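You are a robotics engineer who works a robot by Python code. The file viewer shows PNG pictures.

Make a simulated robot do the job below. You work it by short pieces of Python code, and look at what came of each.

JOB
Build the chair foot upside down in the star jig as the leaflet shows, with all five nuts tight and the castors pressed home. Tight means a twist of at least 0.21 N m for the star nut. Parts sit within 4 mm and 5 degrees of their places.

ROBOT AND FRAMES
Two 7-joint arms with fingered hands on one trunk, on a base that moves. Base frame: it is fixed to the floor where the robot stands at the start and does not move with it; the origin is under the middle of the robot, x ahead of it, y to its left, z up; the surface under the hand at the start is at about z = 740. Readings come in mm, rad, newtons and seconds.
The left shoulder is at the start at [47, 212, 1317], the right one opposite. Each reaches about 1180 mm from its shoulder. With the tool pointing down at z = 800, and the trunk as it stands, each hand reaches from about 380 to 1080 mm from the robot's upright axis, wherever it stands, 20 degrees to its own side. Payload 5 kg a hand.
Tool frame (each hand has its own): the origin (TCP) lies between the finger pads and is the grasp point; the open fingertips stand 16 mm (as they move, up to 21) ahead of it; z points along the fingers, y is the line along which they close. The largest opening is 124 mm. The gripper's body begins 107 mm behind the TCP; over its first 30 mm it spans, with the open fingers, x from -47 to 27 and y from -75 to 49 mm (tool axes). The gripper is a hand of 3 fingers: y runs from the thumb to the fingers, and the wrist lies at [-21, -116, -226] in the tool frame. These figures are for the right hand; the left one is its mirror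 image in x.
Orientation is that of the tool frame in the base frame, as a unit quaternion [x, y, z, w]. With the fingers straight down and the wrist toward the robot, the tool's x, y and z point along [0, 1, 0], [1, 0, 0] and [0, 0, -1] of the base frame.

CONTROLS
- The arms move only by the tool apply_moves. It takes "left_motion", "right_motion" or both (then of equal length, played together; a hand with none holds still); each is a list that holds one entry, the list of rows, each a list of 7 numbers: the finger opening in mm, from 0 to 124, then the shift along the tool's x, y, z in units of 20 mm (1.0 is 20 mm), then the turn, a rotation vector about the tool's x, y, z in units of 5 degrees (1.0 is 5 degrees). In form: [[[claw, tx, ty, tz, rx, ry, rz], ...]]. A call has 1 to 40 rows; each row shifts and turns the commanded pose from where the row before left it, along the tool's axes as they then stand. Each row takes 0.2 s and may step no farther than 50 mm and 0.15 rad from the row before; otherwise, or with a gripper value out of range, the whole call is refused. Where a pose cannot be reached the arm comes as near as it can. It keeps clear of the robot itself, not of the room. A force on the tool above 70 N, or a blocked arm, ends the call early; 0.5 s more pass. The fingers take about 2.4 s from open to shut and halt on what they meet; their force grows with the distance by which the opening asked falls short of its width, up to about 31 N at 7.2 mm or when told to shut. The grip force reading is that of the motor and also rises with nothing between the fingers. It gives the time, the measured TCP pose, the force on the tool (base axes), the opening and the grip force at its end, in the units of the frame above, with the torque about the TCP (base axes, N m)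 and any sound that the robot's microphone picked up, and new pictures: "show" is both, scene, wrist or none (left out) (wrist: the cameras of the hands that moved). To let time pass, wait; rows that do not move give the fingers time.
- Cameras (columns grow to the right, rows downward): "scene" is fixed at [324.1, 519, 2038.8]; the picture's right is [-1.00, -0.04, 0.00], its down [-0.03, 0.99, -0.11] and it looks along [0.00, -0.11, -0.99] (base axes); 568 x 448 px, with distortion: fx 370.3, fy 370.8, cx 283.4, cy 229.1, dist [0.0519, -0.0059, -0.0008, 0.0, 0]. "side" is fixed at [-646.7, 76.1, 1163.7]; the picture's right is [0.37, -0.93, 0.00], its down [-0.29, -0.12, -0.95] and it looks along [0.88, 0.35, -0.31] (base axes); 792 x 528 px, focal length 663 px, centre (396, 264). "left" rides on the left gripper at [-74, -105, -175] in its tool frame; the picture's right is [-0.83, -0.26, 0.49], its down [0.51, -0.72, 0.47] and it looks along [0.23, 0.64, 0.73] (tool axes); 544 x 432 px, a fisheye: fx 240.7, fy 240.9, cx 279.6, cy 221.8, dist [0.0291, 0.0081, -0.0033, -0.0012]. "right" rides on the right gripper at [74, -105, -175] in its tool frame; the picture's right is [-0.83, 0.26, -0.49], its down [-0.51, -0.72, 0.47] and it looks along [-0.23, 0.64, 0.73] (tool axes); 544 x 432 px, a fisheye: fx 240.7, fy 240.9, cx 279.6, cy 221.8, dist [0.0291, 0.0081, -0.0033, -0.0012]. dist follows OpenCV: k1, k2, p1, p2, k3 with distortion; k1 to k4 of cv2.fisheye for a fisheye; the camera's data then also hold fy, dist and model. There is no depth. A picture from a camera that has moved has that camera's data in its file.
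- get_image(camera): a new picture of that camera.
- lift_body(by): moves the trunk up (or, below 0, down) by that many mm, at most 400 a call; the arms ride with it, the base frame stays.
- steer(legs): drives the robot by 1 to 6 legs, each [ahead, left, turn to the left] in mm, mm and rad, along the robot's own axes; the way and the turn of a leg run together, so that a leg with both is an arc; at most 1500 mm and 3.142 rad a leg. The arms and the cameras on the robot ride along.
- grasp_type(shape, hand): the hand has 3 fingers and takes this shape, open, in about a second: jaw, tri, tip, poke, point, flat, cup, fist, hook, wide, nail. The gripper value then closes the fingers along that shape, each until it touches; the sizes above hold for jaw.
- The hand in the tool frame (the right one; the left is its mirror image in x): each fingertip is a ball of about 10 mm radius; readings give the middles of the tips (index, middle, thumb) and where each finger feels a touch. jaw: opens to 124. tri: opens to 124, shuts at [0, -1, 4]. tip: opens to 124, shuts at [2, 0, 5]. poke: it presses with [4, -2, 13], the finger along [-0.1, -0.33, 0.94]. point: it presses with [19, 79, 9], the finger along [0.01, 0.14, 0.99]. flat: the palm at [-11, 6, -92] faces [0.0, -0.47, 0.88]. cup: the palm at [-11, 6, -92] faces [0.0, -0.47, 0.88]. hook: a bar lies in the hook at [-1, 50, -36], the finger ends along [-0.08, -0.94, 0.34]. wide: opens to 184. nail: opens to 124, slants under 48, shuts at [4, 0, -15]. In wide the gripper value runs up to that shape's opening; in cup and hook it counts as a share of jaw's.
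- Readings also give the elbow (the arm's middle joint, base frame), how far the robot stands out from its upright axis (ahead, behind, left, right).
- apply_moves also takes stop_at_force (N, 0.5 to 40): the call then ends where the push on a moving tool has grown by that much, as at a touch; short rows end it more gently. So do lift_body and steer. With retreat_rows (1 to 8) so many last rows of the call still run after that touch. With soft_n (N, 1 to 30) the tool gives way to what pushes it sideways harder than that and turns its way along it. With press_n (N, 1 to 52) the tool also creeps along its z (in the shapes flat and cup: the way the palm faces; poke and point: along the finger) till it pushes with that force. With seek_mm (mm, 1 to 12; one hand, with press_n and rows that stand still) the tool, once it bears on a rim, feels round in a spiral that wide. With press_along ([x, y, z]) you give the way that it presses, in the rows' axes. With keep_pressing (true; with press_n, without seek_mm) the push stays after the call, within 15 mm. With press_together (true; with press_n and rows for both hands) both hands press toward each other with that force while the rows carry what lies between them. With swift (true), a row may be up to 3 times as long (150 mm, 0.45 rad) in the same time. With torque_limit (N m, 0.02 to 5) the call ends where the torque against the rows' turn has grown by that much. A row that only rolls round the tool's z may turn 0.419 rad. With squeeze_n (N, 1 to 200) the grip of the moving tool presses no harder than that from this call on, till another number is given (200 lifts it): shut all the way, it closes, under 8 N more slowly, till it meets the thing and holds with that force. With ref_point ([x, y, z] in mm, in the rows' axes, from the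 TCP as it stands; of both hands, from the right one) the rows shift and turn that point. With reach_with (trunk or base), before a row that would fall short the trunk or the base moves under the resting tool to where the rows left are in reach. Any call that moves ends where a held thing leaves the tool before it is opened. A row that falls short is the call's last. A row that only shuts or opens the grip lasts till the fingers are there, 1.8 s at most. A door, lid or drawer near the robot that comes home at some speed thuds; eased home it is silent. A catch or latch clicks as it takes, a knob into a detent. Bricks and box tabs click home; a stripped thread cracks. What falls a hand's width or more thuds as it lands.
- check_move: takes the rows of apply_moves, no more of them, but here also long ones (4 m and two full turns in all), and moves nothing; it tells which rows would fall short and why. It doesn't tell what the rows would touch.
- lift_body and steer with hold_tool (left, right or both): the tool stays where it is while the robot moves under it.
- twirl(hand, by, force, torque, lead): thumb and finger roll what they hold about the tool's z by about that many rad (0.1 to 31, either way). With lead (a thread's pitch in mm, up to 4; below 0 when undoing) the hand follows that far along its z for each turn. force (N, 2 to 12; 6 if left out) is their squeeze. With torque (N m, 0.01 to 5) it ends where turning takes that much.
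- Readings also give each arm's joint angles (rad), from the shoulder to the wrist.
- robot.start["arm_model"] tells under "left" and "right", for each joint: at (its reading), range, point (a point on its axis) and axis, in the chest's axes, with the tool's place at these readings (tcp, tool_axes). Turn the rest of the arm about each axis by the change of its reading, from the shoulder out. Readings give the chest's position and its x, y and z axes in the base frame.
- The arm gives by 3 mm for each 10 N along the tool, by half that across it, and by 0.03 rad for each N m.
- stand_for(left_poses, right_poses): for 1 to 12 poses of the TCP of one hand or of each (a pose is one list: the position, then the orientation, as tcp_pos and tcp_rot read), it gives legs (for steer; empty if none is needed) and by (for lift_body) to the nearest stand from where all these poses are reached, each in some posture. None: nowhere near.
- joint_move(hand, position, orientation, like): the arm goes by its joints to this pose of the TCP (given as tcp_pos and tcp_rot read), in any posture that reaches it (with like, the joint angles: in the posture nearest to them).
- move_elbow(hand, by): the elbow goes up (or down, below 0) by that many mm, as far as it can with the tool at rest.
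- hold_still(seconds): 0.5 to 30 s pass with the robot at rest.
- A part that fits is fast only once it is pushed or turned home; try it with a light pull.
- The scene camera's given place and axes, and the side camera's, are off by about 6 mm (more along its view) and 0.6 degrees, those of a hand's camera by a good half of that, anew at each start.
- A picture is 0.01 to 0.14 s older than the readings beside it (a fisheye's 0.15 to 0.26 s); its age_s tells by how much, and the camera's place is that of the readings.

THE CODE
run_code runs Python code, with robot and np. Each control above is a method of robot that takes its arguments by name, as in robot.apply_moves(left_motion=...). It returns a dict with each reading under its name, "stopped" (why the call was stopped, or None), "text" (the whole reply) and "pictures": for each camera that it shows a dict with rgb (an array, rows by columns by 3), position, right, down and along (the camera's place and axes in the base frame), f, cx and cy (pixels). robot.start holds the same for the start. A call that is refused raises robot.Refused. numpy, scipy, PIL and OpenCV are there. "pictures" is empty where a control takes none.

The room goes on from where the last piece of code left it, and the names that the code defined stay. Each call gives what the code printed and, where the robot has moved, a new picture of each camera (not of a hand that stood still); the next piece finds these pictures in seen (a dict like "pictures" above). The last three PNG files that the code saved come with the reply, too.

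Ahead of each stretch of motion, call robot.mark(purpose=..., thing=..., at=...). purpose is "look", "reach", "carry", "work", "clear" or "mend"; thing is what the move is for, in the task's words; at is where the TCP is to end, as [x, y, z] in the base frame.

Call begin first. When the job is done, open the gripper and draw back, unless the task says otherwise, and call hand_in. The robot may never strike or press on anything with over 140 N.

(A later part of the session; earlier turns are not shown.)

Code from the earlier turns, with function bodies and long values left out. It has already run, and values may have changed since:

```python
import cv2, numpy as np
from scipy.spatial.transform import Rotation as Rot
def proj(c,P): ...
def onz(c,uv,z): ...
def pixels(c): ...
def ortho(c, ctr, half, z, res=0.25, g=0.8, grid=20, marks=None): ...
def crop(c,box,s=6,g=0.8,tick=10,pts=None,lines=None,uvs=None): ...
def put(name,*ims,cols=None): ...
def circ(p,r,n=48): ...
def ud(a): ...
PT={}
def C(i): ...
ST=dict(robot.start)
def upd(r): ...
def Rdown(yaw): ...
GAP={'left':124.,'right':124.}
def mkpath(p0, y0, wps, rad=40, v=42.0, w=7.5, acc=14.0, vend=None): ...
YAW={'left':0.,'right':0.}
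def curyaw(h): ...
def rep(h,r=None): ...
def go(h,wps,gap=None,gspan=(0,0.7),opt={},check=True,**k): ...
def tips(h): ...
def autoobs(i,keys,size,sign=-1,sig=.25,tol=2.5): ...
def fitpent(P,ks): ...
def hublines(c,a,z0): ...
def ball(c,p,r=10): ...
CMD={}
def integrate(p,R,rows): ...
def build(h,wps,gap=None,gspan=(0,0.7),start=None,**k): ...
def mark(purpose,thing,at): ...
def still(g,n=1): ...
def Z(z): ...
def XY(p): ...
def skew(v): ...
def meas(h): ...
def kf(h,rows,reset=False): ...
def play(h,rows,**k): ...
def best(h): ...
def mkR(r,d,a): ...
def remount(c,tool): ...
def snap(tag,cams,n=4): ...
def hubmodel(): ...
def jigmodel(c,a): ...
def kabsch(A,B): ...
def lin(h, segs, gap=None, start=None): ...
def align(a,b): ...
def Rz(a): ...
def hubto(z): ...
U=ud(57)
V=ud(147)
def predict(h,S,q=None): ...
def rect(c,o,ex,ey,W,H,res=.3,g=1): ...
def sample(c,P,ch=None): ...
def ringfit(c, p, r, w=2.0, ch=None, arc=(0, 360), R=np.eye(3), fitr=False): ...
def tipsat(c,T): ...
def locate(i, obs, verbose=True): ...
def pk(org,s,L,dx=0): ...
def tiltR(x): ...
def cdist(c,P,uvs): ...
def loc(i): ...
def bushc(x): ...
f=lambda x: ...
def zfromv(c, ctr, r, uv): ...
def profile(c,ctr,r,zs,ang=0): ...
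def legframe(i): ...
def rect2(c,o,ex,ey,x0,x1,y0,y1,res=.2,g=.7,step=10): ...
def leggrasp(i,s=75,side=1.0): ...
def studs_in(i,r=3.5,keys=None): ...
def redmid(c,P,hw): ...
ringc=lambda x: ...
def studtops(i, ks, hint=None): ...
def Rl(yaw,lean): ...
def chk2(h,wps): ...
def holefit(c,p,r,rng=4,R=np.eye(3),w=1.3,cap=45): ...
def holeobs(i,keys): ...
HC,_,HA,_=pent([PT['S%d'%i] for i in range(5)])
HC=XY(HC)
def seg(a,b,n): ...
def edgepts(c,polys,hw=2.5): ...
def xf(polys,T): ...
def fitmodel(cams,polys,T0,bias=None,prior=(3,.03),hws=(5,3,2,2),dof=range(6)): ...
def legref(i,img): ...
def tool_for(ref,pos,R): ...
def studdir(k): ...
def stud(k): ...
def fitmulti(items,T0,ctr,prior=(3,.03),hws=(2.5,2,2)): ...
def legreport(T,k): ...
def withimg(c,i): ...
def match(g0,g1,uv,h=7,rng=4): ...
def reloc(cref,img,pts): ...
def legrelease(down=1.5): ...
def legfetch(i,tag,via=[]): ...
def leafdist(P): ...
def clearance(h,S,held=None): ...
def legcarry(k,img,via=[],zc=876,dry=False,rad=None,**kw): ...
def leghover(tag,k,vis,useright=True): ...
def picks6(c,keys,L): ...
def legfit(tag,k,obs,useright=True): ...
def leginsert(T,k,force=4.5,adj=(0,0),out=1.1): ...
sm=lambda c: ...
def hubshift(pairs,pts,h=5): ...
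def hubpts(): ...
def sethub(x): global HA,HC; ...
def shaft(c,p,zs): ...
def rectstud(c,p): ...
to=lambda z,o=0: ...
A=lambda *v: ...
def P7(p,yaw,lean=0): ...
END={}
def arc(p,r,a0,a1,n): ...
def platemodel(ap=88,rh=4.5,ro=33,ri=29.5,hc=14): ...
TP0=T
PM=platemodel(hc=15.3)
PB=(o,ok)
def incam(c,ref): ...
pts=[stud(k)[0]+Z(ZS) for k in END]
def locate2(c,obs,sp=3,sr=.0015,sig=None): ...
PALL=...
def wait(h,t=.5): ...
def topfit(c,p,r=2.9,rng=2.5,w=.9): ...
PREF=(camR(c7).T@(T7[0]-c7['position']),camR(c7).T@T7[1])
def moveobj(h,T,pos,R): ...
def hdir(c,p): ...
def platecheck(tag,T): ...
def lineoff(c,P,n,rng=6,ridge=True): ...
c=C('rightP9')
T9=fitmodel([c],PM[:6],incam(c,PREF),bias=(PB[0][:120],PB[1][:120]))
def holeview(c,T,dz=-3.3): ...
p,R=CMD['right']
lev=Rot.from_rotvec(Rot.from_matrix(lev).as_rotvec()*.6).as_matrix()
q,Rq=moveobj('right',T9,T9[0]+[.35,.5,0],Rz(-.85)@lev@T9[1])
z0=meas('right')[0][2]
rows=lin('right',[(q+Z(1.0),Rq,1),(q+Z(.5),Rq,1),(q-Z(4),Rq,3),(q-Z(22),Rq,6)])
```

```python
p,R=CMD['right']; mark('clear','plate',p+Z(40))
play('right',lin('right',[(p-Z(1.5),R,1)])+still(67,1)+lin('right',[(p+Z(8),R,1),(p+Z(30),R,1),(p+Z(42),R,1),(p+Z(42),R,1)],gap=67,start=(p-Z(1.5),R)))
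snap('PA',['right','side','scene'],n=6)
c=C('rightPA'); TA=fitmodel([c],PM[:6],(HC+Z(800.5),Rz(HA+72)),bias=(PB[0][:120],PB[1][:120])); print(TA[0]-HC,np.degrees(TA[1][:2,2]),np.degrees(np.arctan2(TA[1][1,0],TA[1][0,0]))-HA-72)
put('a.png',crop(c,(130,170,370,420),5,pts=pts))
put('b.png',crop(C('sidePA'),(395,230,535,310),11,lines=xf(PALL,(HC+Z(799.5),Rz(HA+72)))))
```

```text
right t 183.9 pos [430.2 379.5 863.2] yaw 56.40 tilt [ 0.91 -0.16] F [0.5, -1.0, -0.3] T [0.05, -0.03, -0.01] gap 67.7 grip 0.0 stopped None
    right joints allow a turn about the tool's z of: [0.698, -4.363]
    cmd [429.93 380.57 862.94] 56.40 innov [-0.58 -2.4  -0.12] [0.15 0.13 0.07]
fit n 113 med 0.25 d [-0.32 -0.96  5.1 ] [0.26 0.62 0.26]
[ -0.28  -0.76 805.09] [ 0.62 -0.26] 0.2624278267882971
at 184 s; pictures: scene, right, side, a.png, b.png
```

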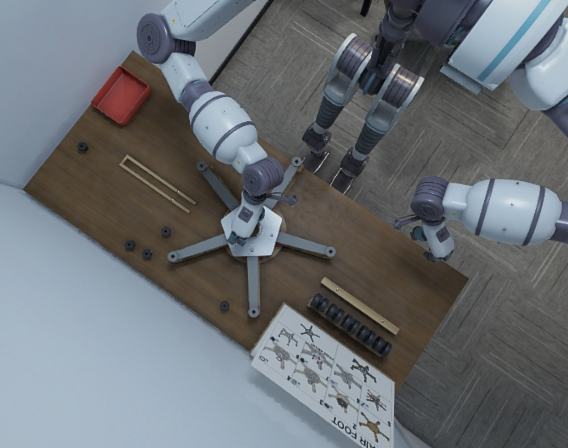

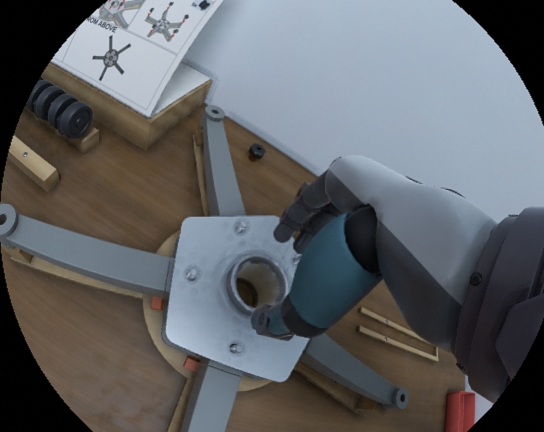

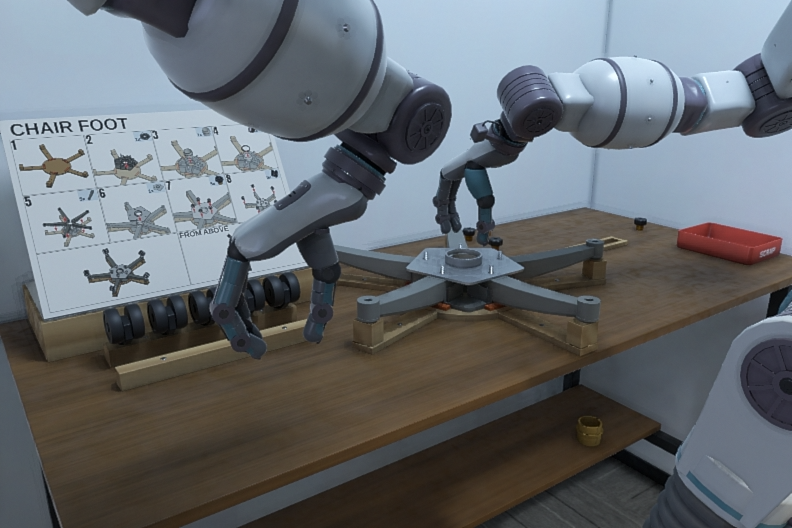

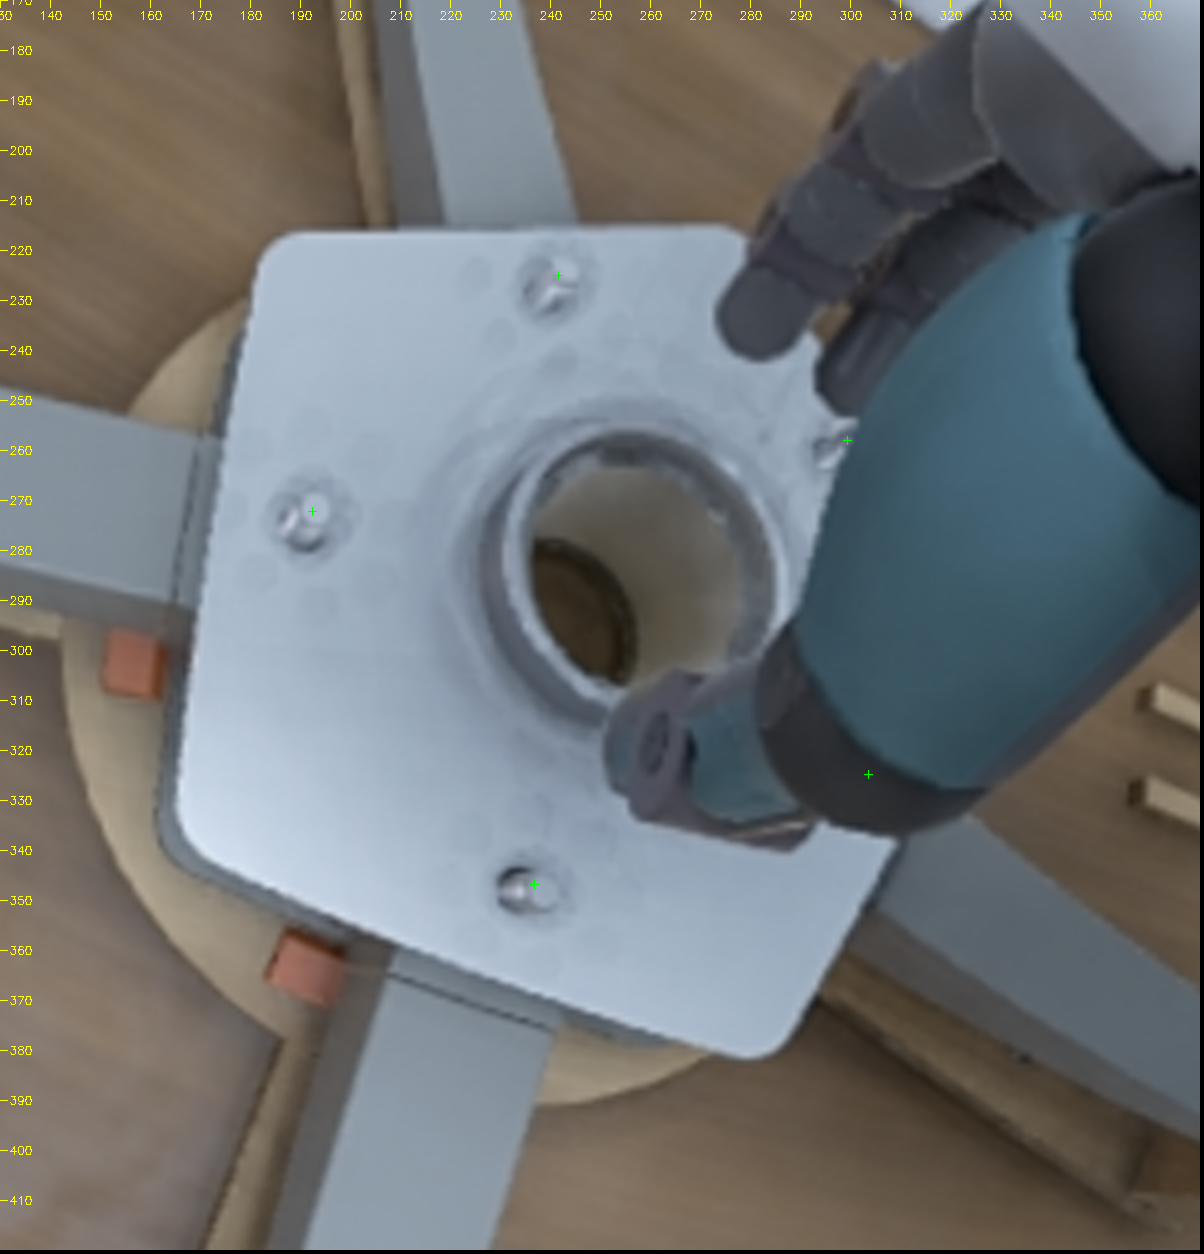

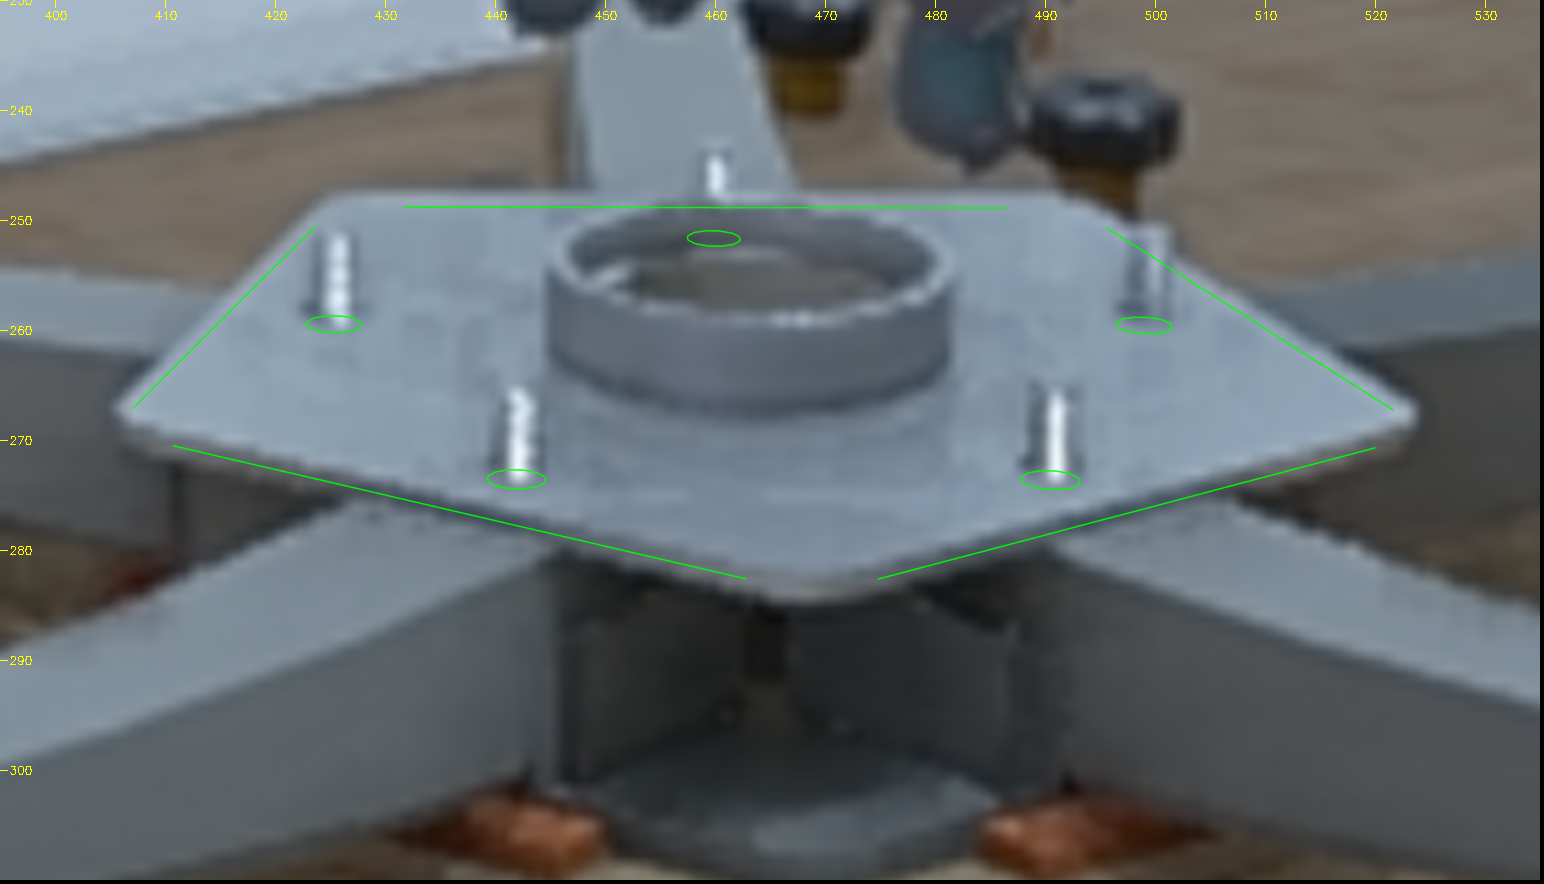

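```python
cs0=C('sideT'); cs1=C('sidePA')
L0=[circ(stud(k)[0]+Z(796),4.6) for k in END]+[circ(HC+Z(797),35),circ(HC+Z(810),29)]
put('a.png',crop(cs0,(415,240,515,295),15,lines=L0),crop(cs1,(415,240,515,295),15,lines=L0),cols=1)
Ts=fitmodel([cs1],[PALL[5],PALL[8],PALL[9]],(HC+Z(801),Rz(HA+72)),dof=[2]); print(Ts[0])
Ts0=fitmodel([cs0],[PALL[5],PALL[8],PALL[9]],(TP0[0],TP0[1]),dof=[2]); print(Ts0[0])
c=C('rightPA'); TA=fitmodel([c],PM[:3]+[PALL[6][:],PALL[7][:],PALL[5][6:]],(HC+Z(803),Rz(HA+72)),prior=(5,.01)); print(TA[0])
put('b.png',crop(c,(150,240,210,320),12,lines=[np.array([stud('S4')[0]+ud(stud('S4')[1])*23.6+ud(stud('S4')[1]+90)*t+Z(796) for t in (-17,0,18)])]),crop(C('leftL5'),(330,130,520,300),5))
```

```text
fit n 59 med 0.13 d [0.   0.   1.26] [0. 0. 0.]
[430.1  381.01 802.26]
fit n 58 med 0.25 d [0.   0.   2.09] [0. 0. 0.]
[974.68 303.88 744.59]
fit n 100 med 0.20 d [-0.07 -1.01  1.9 ] [0.69 0.02 0.11]
[430.05 380.09 804.8 ]
at 184 s; pictures: a.png, b.png
```

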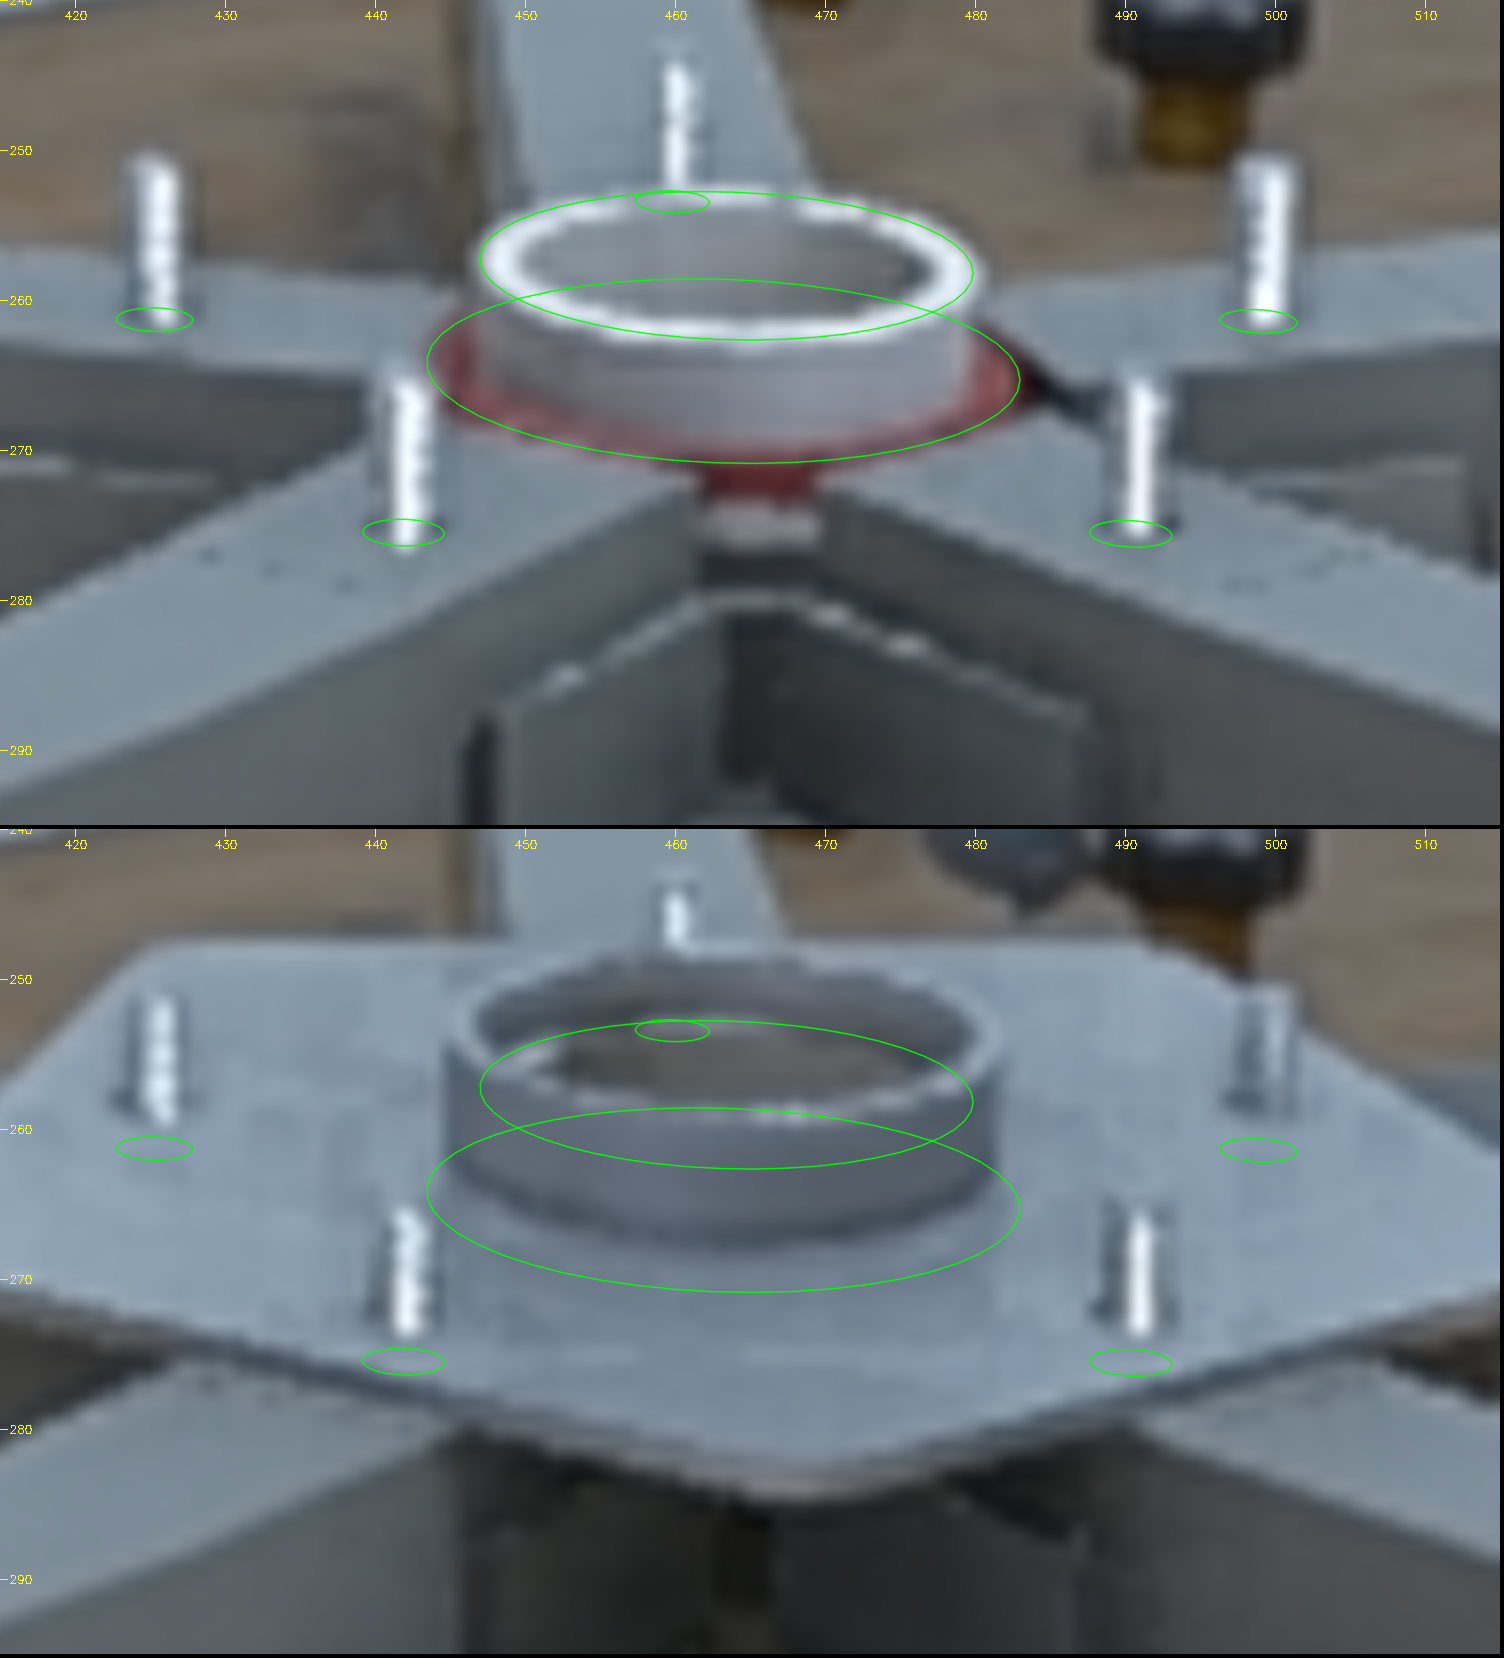

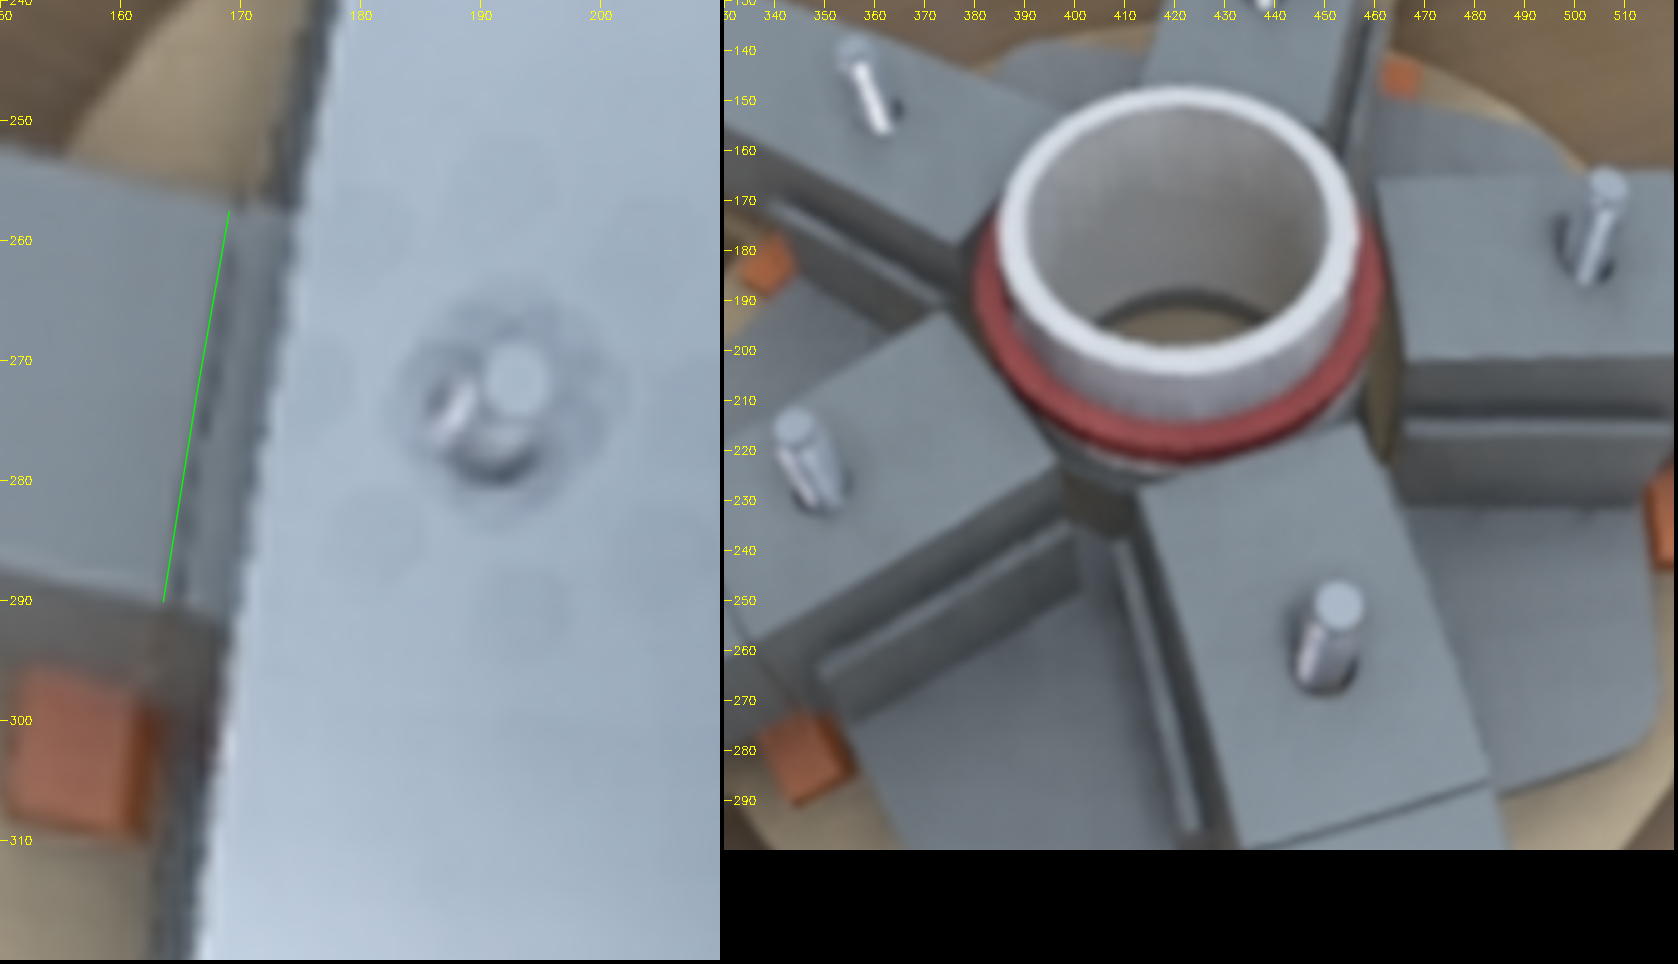

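```python
c=C('rightP2')
for uv in [(40,182),(120,183),(200,186),(270,190)]:
    col=pixels(c)[uv[1]-8:uv[1]+9,uv[0]]; g=np.abs(np.diff(col[:,2])); v=uv[1]-8+g.argmax()+.5; p=onz(c,(uv[0],v),740); print('wall base u',p@U,'v',p@V)
ims=[]
for k,i in [('N3','rightP2'),('N2','rightP4'),('N1','rightT'),('N4','rightP2'),('N0','rightP8'),('N3','rightP4')]:
    ims.append(ortho(C(i),PT[k],26,766,res=.125,grid=10,g=.55,marks=[PT[k]]))
put('a.png',*ims,cols=3)
put('b.png',crop(C('sideT'),(458,218,510,256),20,g=.6,lines=[circ(XY(PT['N1'])+Z(z),r) for z,r in ((766,16),(754,16),(740,8))]))
```

```text
wall base u 889.9098078600393 v -434.8729062815801
wall base u 890.527939658818 v -515.3289879698709
wall base u 889.1745699395335 v -596.2392137353479
wall base u 891.0319744470846 v -681.9618244771186
at 184 s; pictures: a.png, b.png
```

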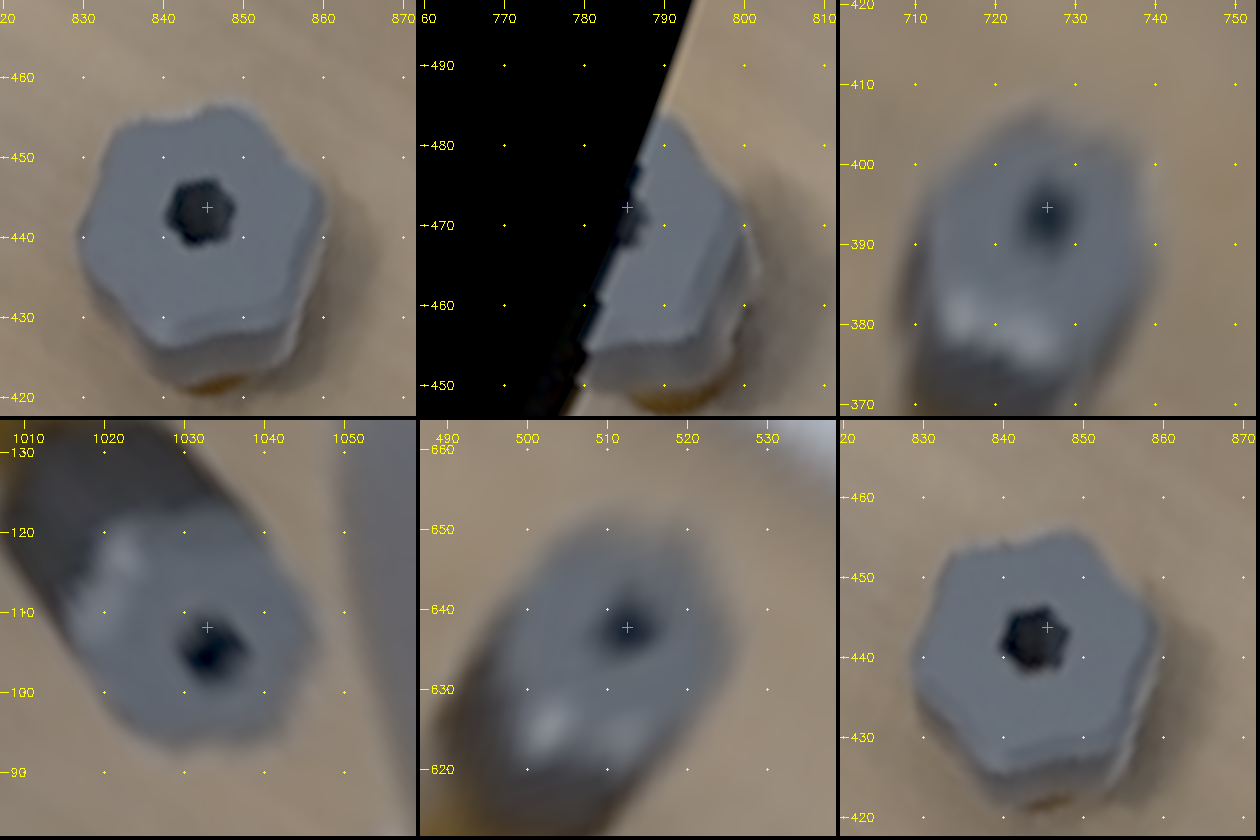

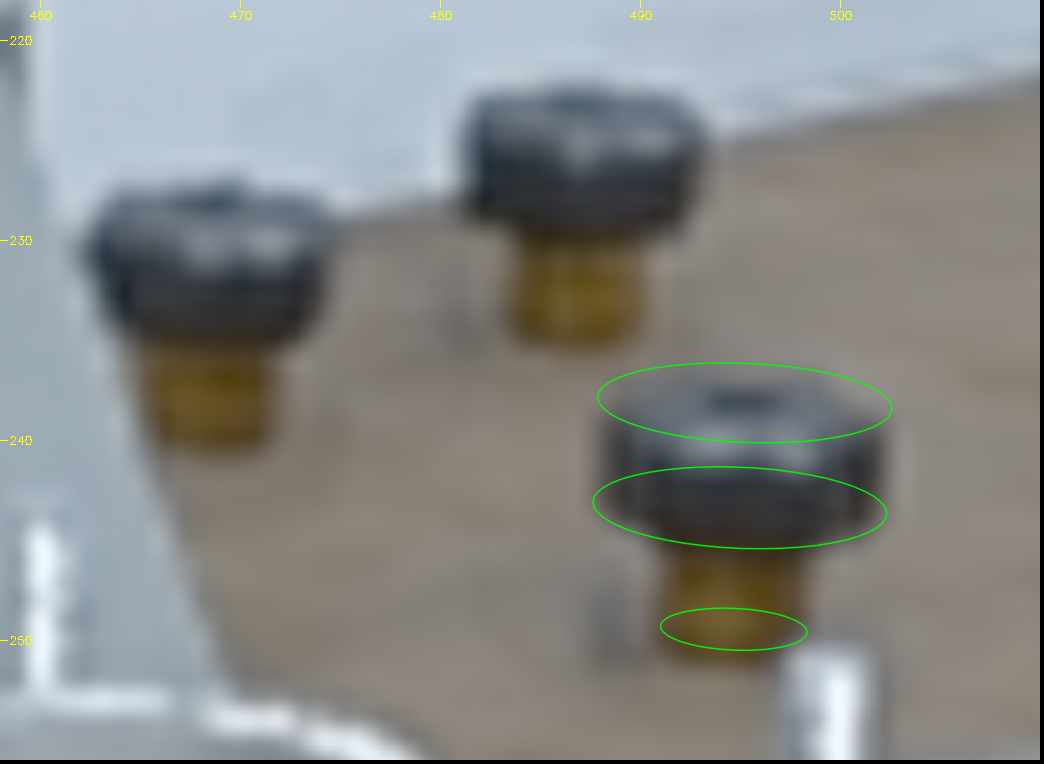

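```python
mark('reach','star nut',XY(PT['N1'])+Z(765))
r=upd(robot.grasp_type(shape='tip',hand='right')); GAP['right']=124.; kf('right',[]); print(ST['right_fingertips'],ST['right_finger_gap'])
def go2(h,wps,gap=None,gspan=(0,.7),settle=1,opt={},**k):
    rows,S=build(h,wps,gap,gspan,**k); rows=rows+still(rows[-1][0],settle)
    t=robot.check_move(**{h+'_motion':[rows[:40]]})['text']
    if 'every row is in reach' not in t: raise RuntimeError(t)
    YAW[h]=S[-1,3]; return play(h,rows,**opt)
n=XY(PT['N1']); y=57
tg=n-Rdown(y)@[2,0,0]
go2('right',[(tg+Z(862)-ud(0)*25,y),(tg+Z(795),y)],gap=44,gspan=(0,.6),acc=11)
print(ST['right_fingertips'])
snap('N1a',['right','side','scene'])
c=C('rightN1a')
put('a.png',crop(c,(220,220,340,340),7,pts=[PT['N1']]+list(tips('right'))),ortho(c,PT['N1'],26,765,res=.0625,grid=10,g=.55,marks=[PT['N1']]))
put('b.png',crop(C('sideN1a'),(440,120,560,260),7,pts=tips('right')),crop(C('sceneN1a'),(125,180,205,270),10,pts=tips('right')))
```

```text
[[0.9, 70.9, 2.6], [-13.4, -4.0, -53.8], [0.3, -74.0, 1.8]] 111.3
right t 188.0 pos [727.2 392.7 793.3] yaw 56.75 tilt [ 0.04 -0.25] F [-0.1, 0.1, 0.0] T [0.0, 0.0, 0.02] gap 44.9 grip 0.1 stopped None
    right joints allow a turn about the tool's z of: [2.618, -3.316]
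    cmd [727.9  393.11 794.5 ] 56.75 innov [-0.86 -0.78 -1.6 ] [-0.29 -0.08 -0.22]
[[0.9, 32.1, 5.2], [-12.9, -4.9, -57.0], [-1.0, -32.7, 3.2]]
at 188 s; pictures: scene, right, side, a.png, b.png
```

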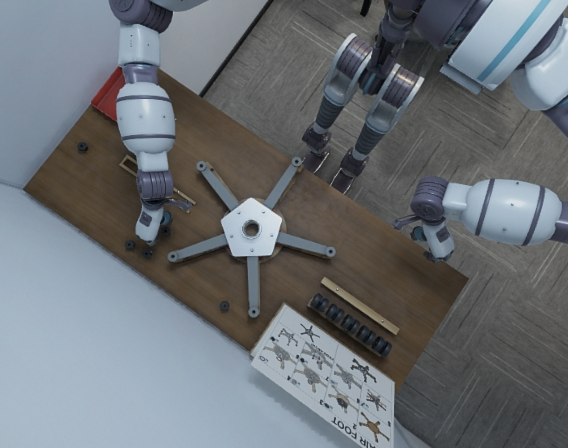

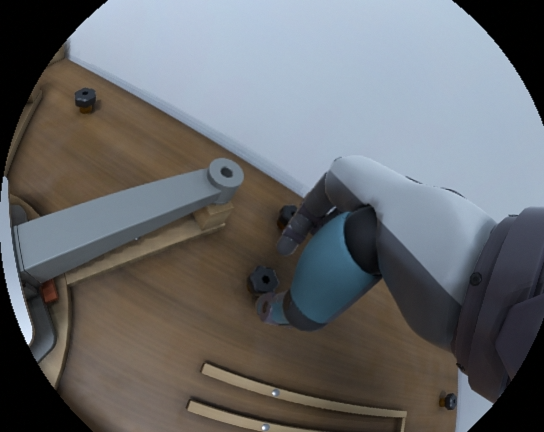

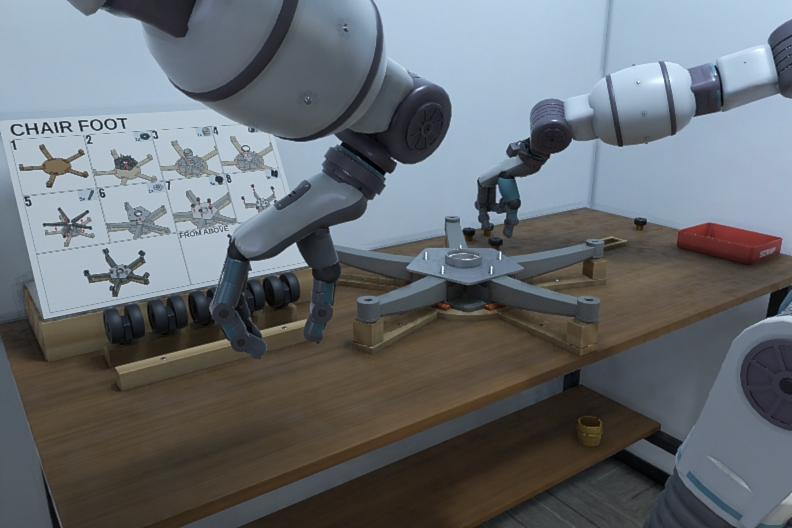

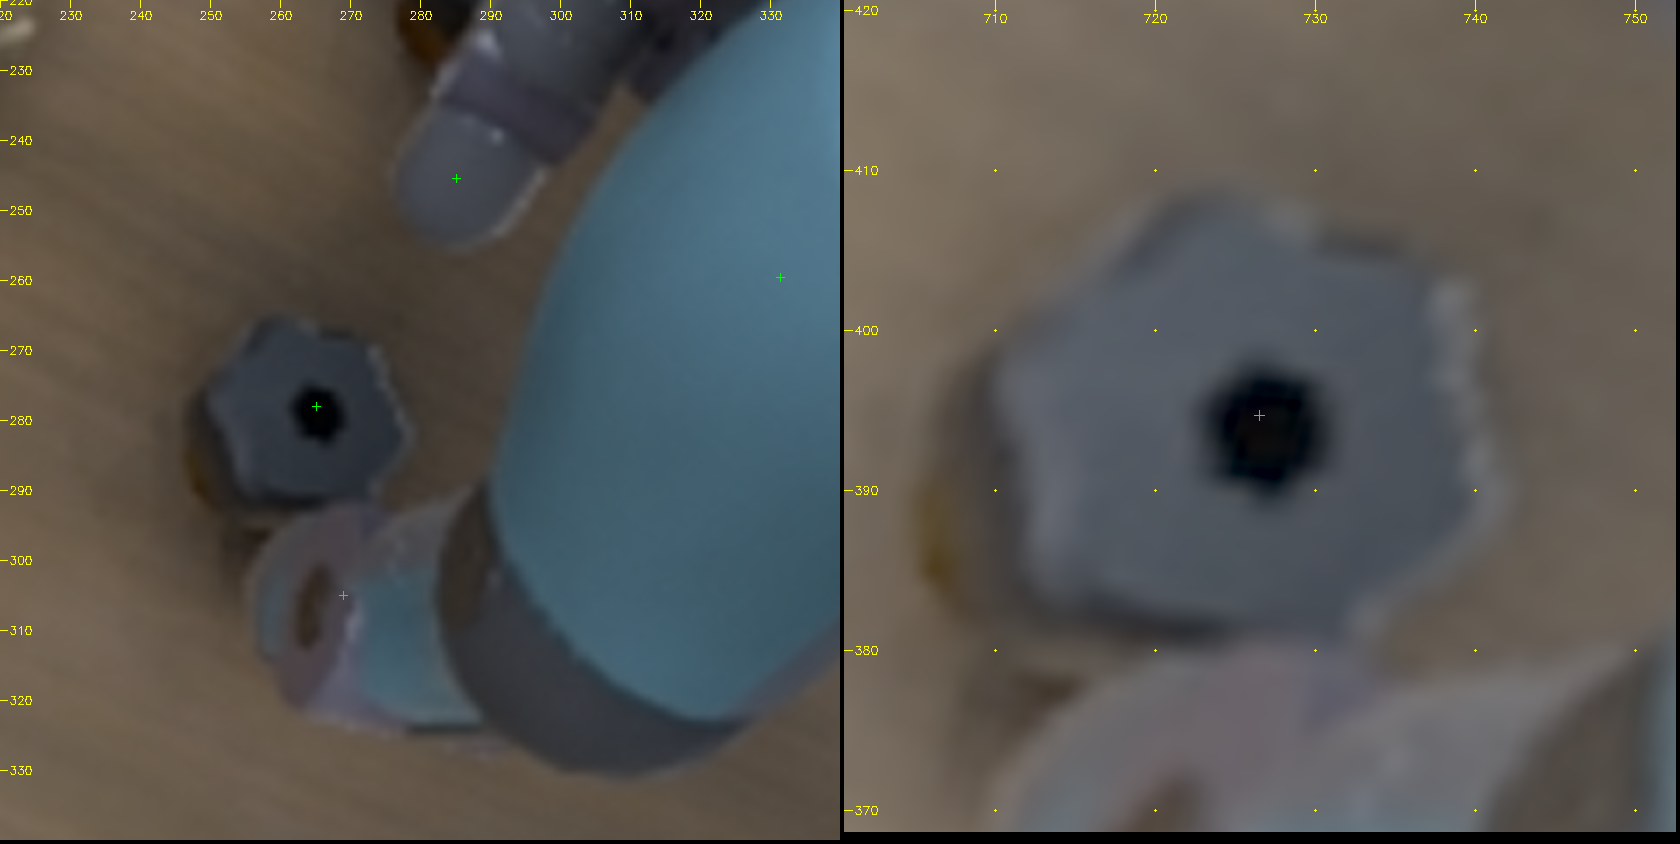

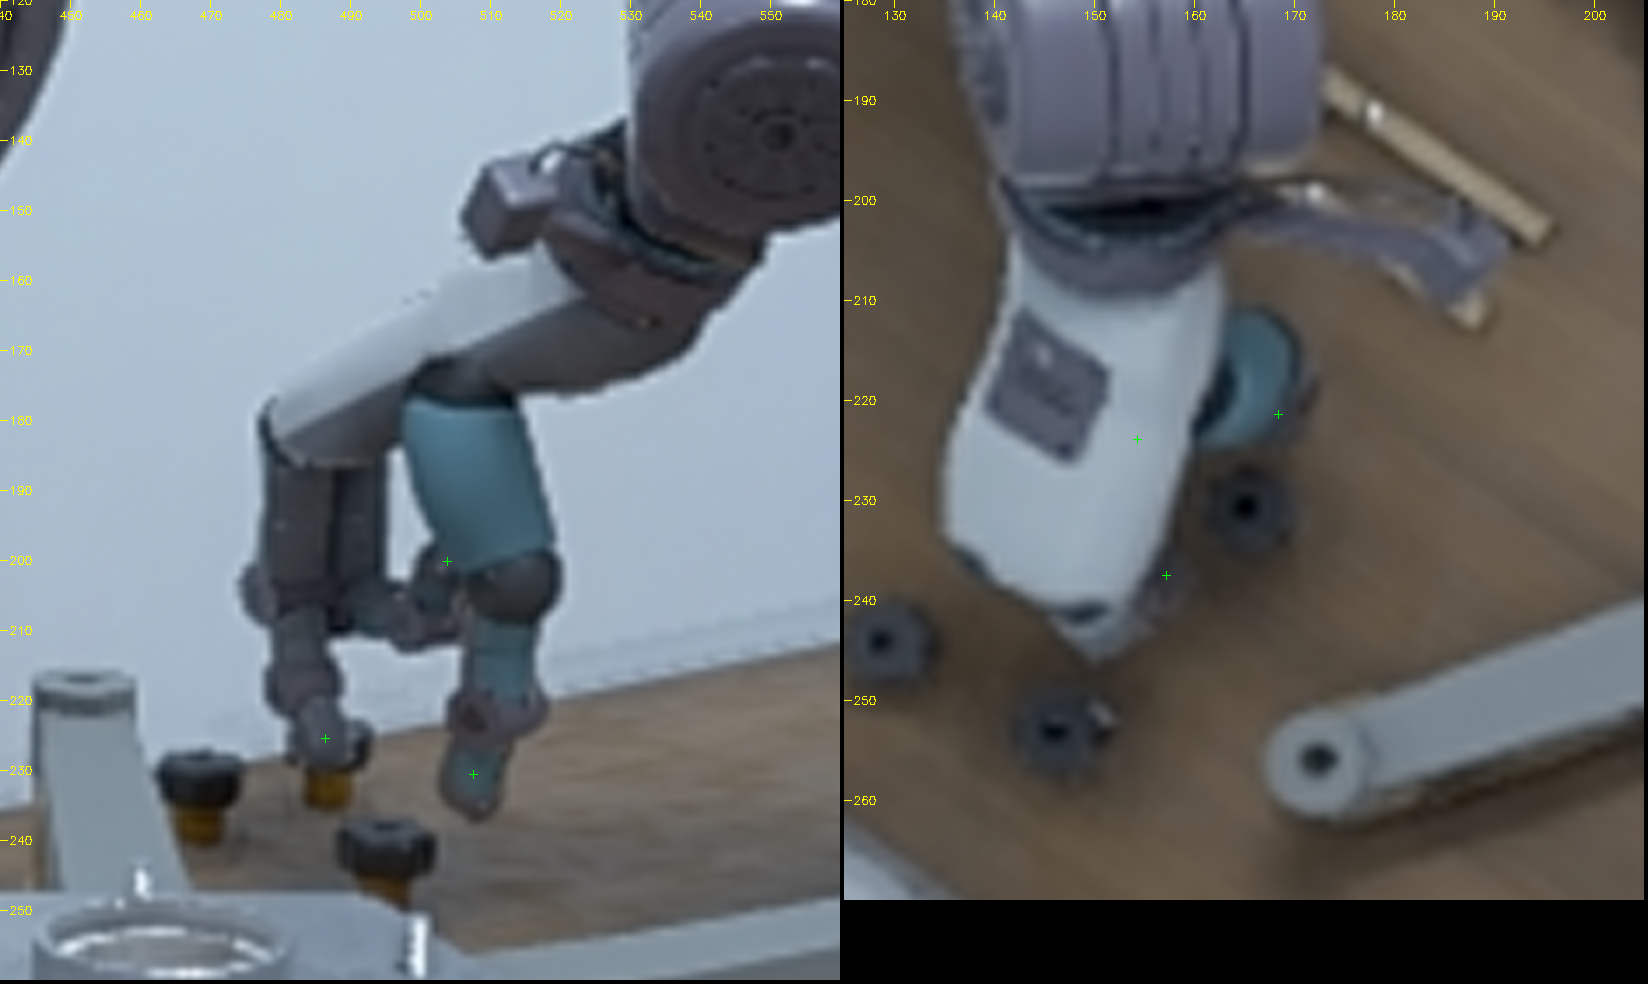

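```python
def nutfit(c,p,z=765.):
    q,s=holefit(c,XY(p)+Z(z),4.0,rng=4,w=1.5)
    d,n=hdir(c,q); a0=np.degrees(np.arctan2(d[1],d[0])); a=a0+np.linspace(-95,95,64); u=np.stack([np.cos(np.radians(a)),np.sin(np.radians(a)),0*a],-1)
    rr=np.arange(10,19,.2); P=q-Z(1.)+rr[:,None,None]*u[None]
    v=sample(c,P,np.array([1.,0,-1.])); g=v[6:]-v[:-6]; e=rr[3:-3][g.argmax(0)]
    t=np.radians(a); M=np.stack([np.ones_like(t),np.cos(t),np.sin(t),np.cos(6*t),np.sin(6*t)],1); w=np.ones(len(t))
    for it in range(5):
        x=np.linalg.lstsq(M*w[:,None],e*w,rcond=None)[0]; w=1/(1+((M@x-e)/.5)**2)
    ph=np.degrees(np.arctan2(x[4],x[3]))/6
    print('nut',q,'hole',round(s,1),'R %.1f amp %.2f'%(x[0],np.hypot(x[3],x[4])),'ctr',x[1:3],'lobe %.1f valley %.1f'%(ph%60,(ph+30)%60)); return q,(ph+30)%60
q,va=nutfit(C('rightN1a'),PT['N1'])
nutfit(C('rightP2'),PT['N3'])
def nutgrip(tag,q,y,x0=.4,z=764.,sq=9):
    c=C('right'+tag); off=XY(CMD['right'][0]-c['tool'][0]); R_=Rdown(y); tg=XY(q)+off-R_@[x0,0,0]
    rows=lin('right',[(tg+Z(783),R_,max(1,int(np.ceil(abs(y-YAW['right'])/8)))),(tg+Z(z+6),R_,1),(tg+Z(z),R_,1)],gap=42)
    play('right',rows+still(42,1)+still(15,1)+still(15,1),squeeze_n=sq); print(ST['right_fingertips'])
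nutgrip('N1a',q,va+60)
snap('N1b',['right','side'])
c=C('rightN1b'); q2,_=holefit(c,q,4.0,rng=4,w=1.5); tp,tR=c['tool']; print('in tool',tR.T@(q2-tp))
put('a.png',crop(c,(235,230,325,320),9,pts=[q2]+list(tips('right'))),crop(C('sideN1b'),(465,205,525,265),13))
```

```text
nut [726.75 393.77 765.  ] hole 6.0 R 14.7 amp 0.88 ctr [ 0.07 -0.4 ] lobe 40.2 valley 10.2
nut [844.3  443.65 765.  ] hole 7.3 R 14.8 amp 0.95 ctr [ 0.34 -0.31] lobe 10.2 valley 40.2
right t 190.6 pos [727.  393.8 764.4] yaw 70.19 tilt [-0.07  0.25] F [0.4, 0.2, -0.3] T [0.01, 0.03, -0.02] gap 28.3 grip 8.8 stopped None
    left_mean force: [0.01, 0.05, -0.14] | right_mean force: [0.0, 0.17, 0.07] | right_touch: [[1.3, 15.2, 4.9], -, [1.2, -16.2, 3.1]] | right joints allow a turn about the tool's z of: [3.142, -0.349]
    cmd [727.28 393.75 764.05] 70.19 innov [-0.53 -0.03  0.36] [ 0.15  0.11 -0.11]
[[3.1, 21.7, 4.9], [-13.6, -3.8, -66.0], [-0.1, -24.6, 2.9]]
in tool [ 0.02 -0.05 -0.79]
at 191 s; pictures: scene, right, side, a.png
```

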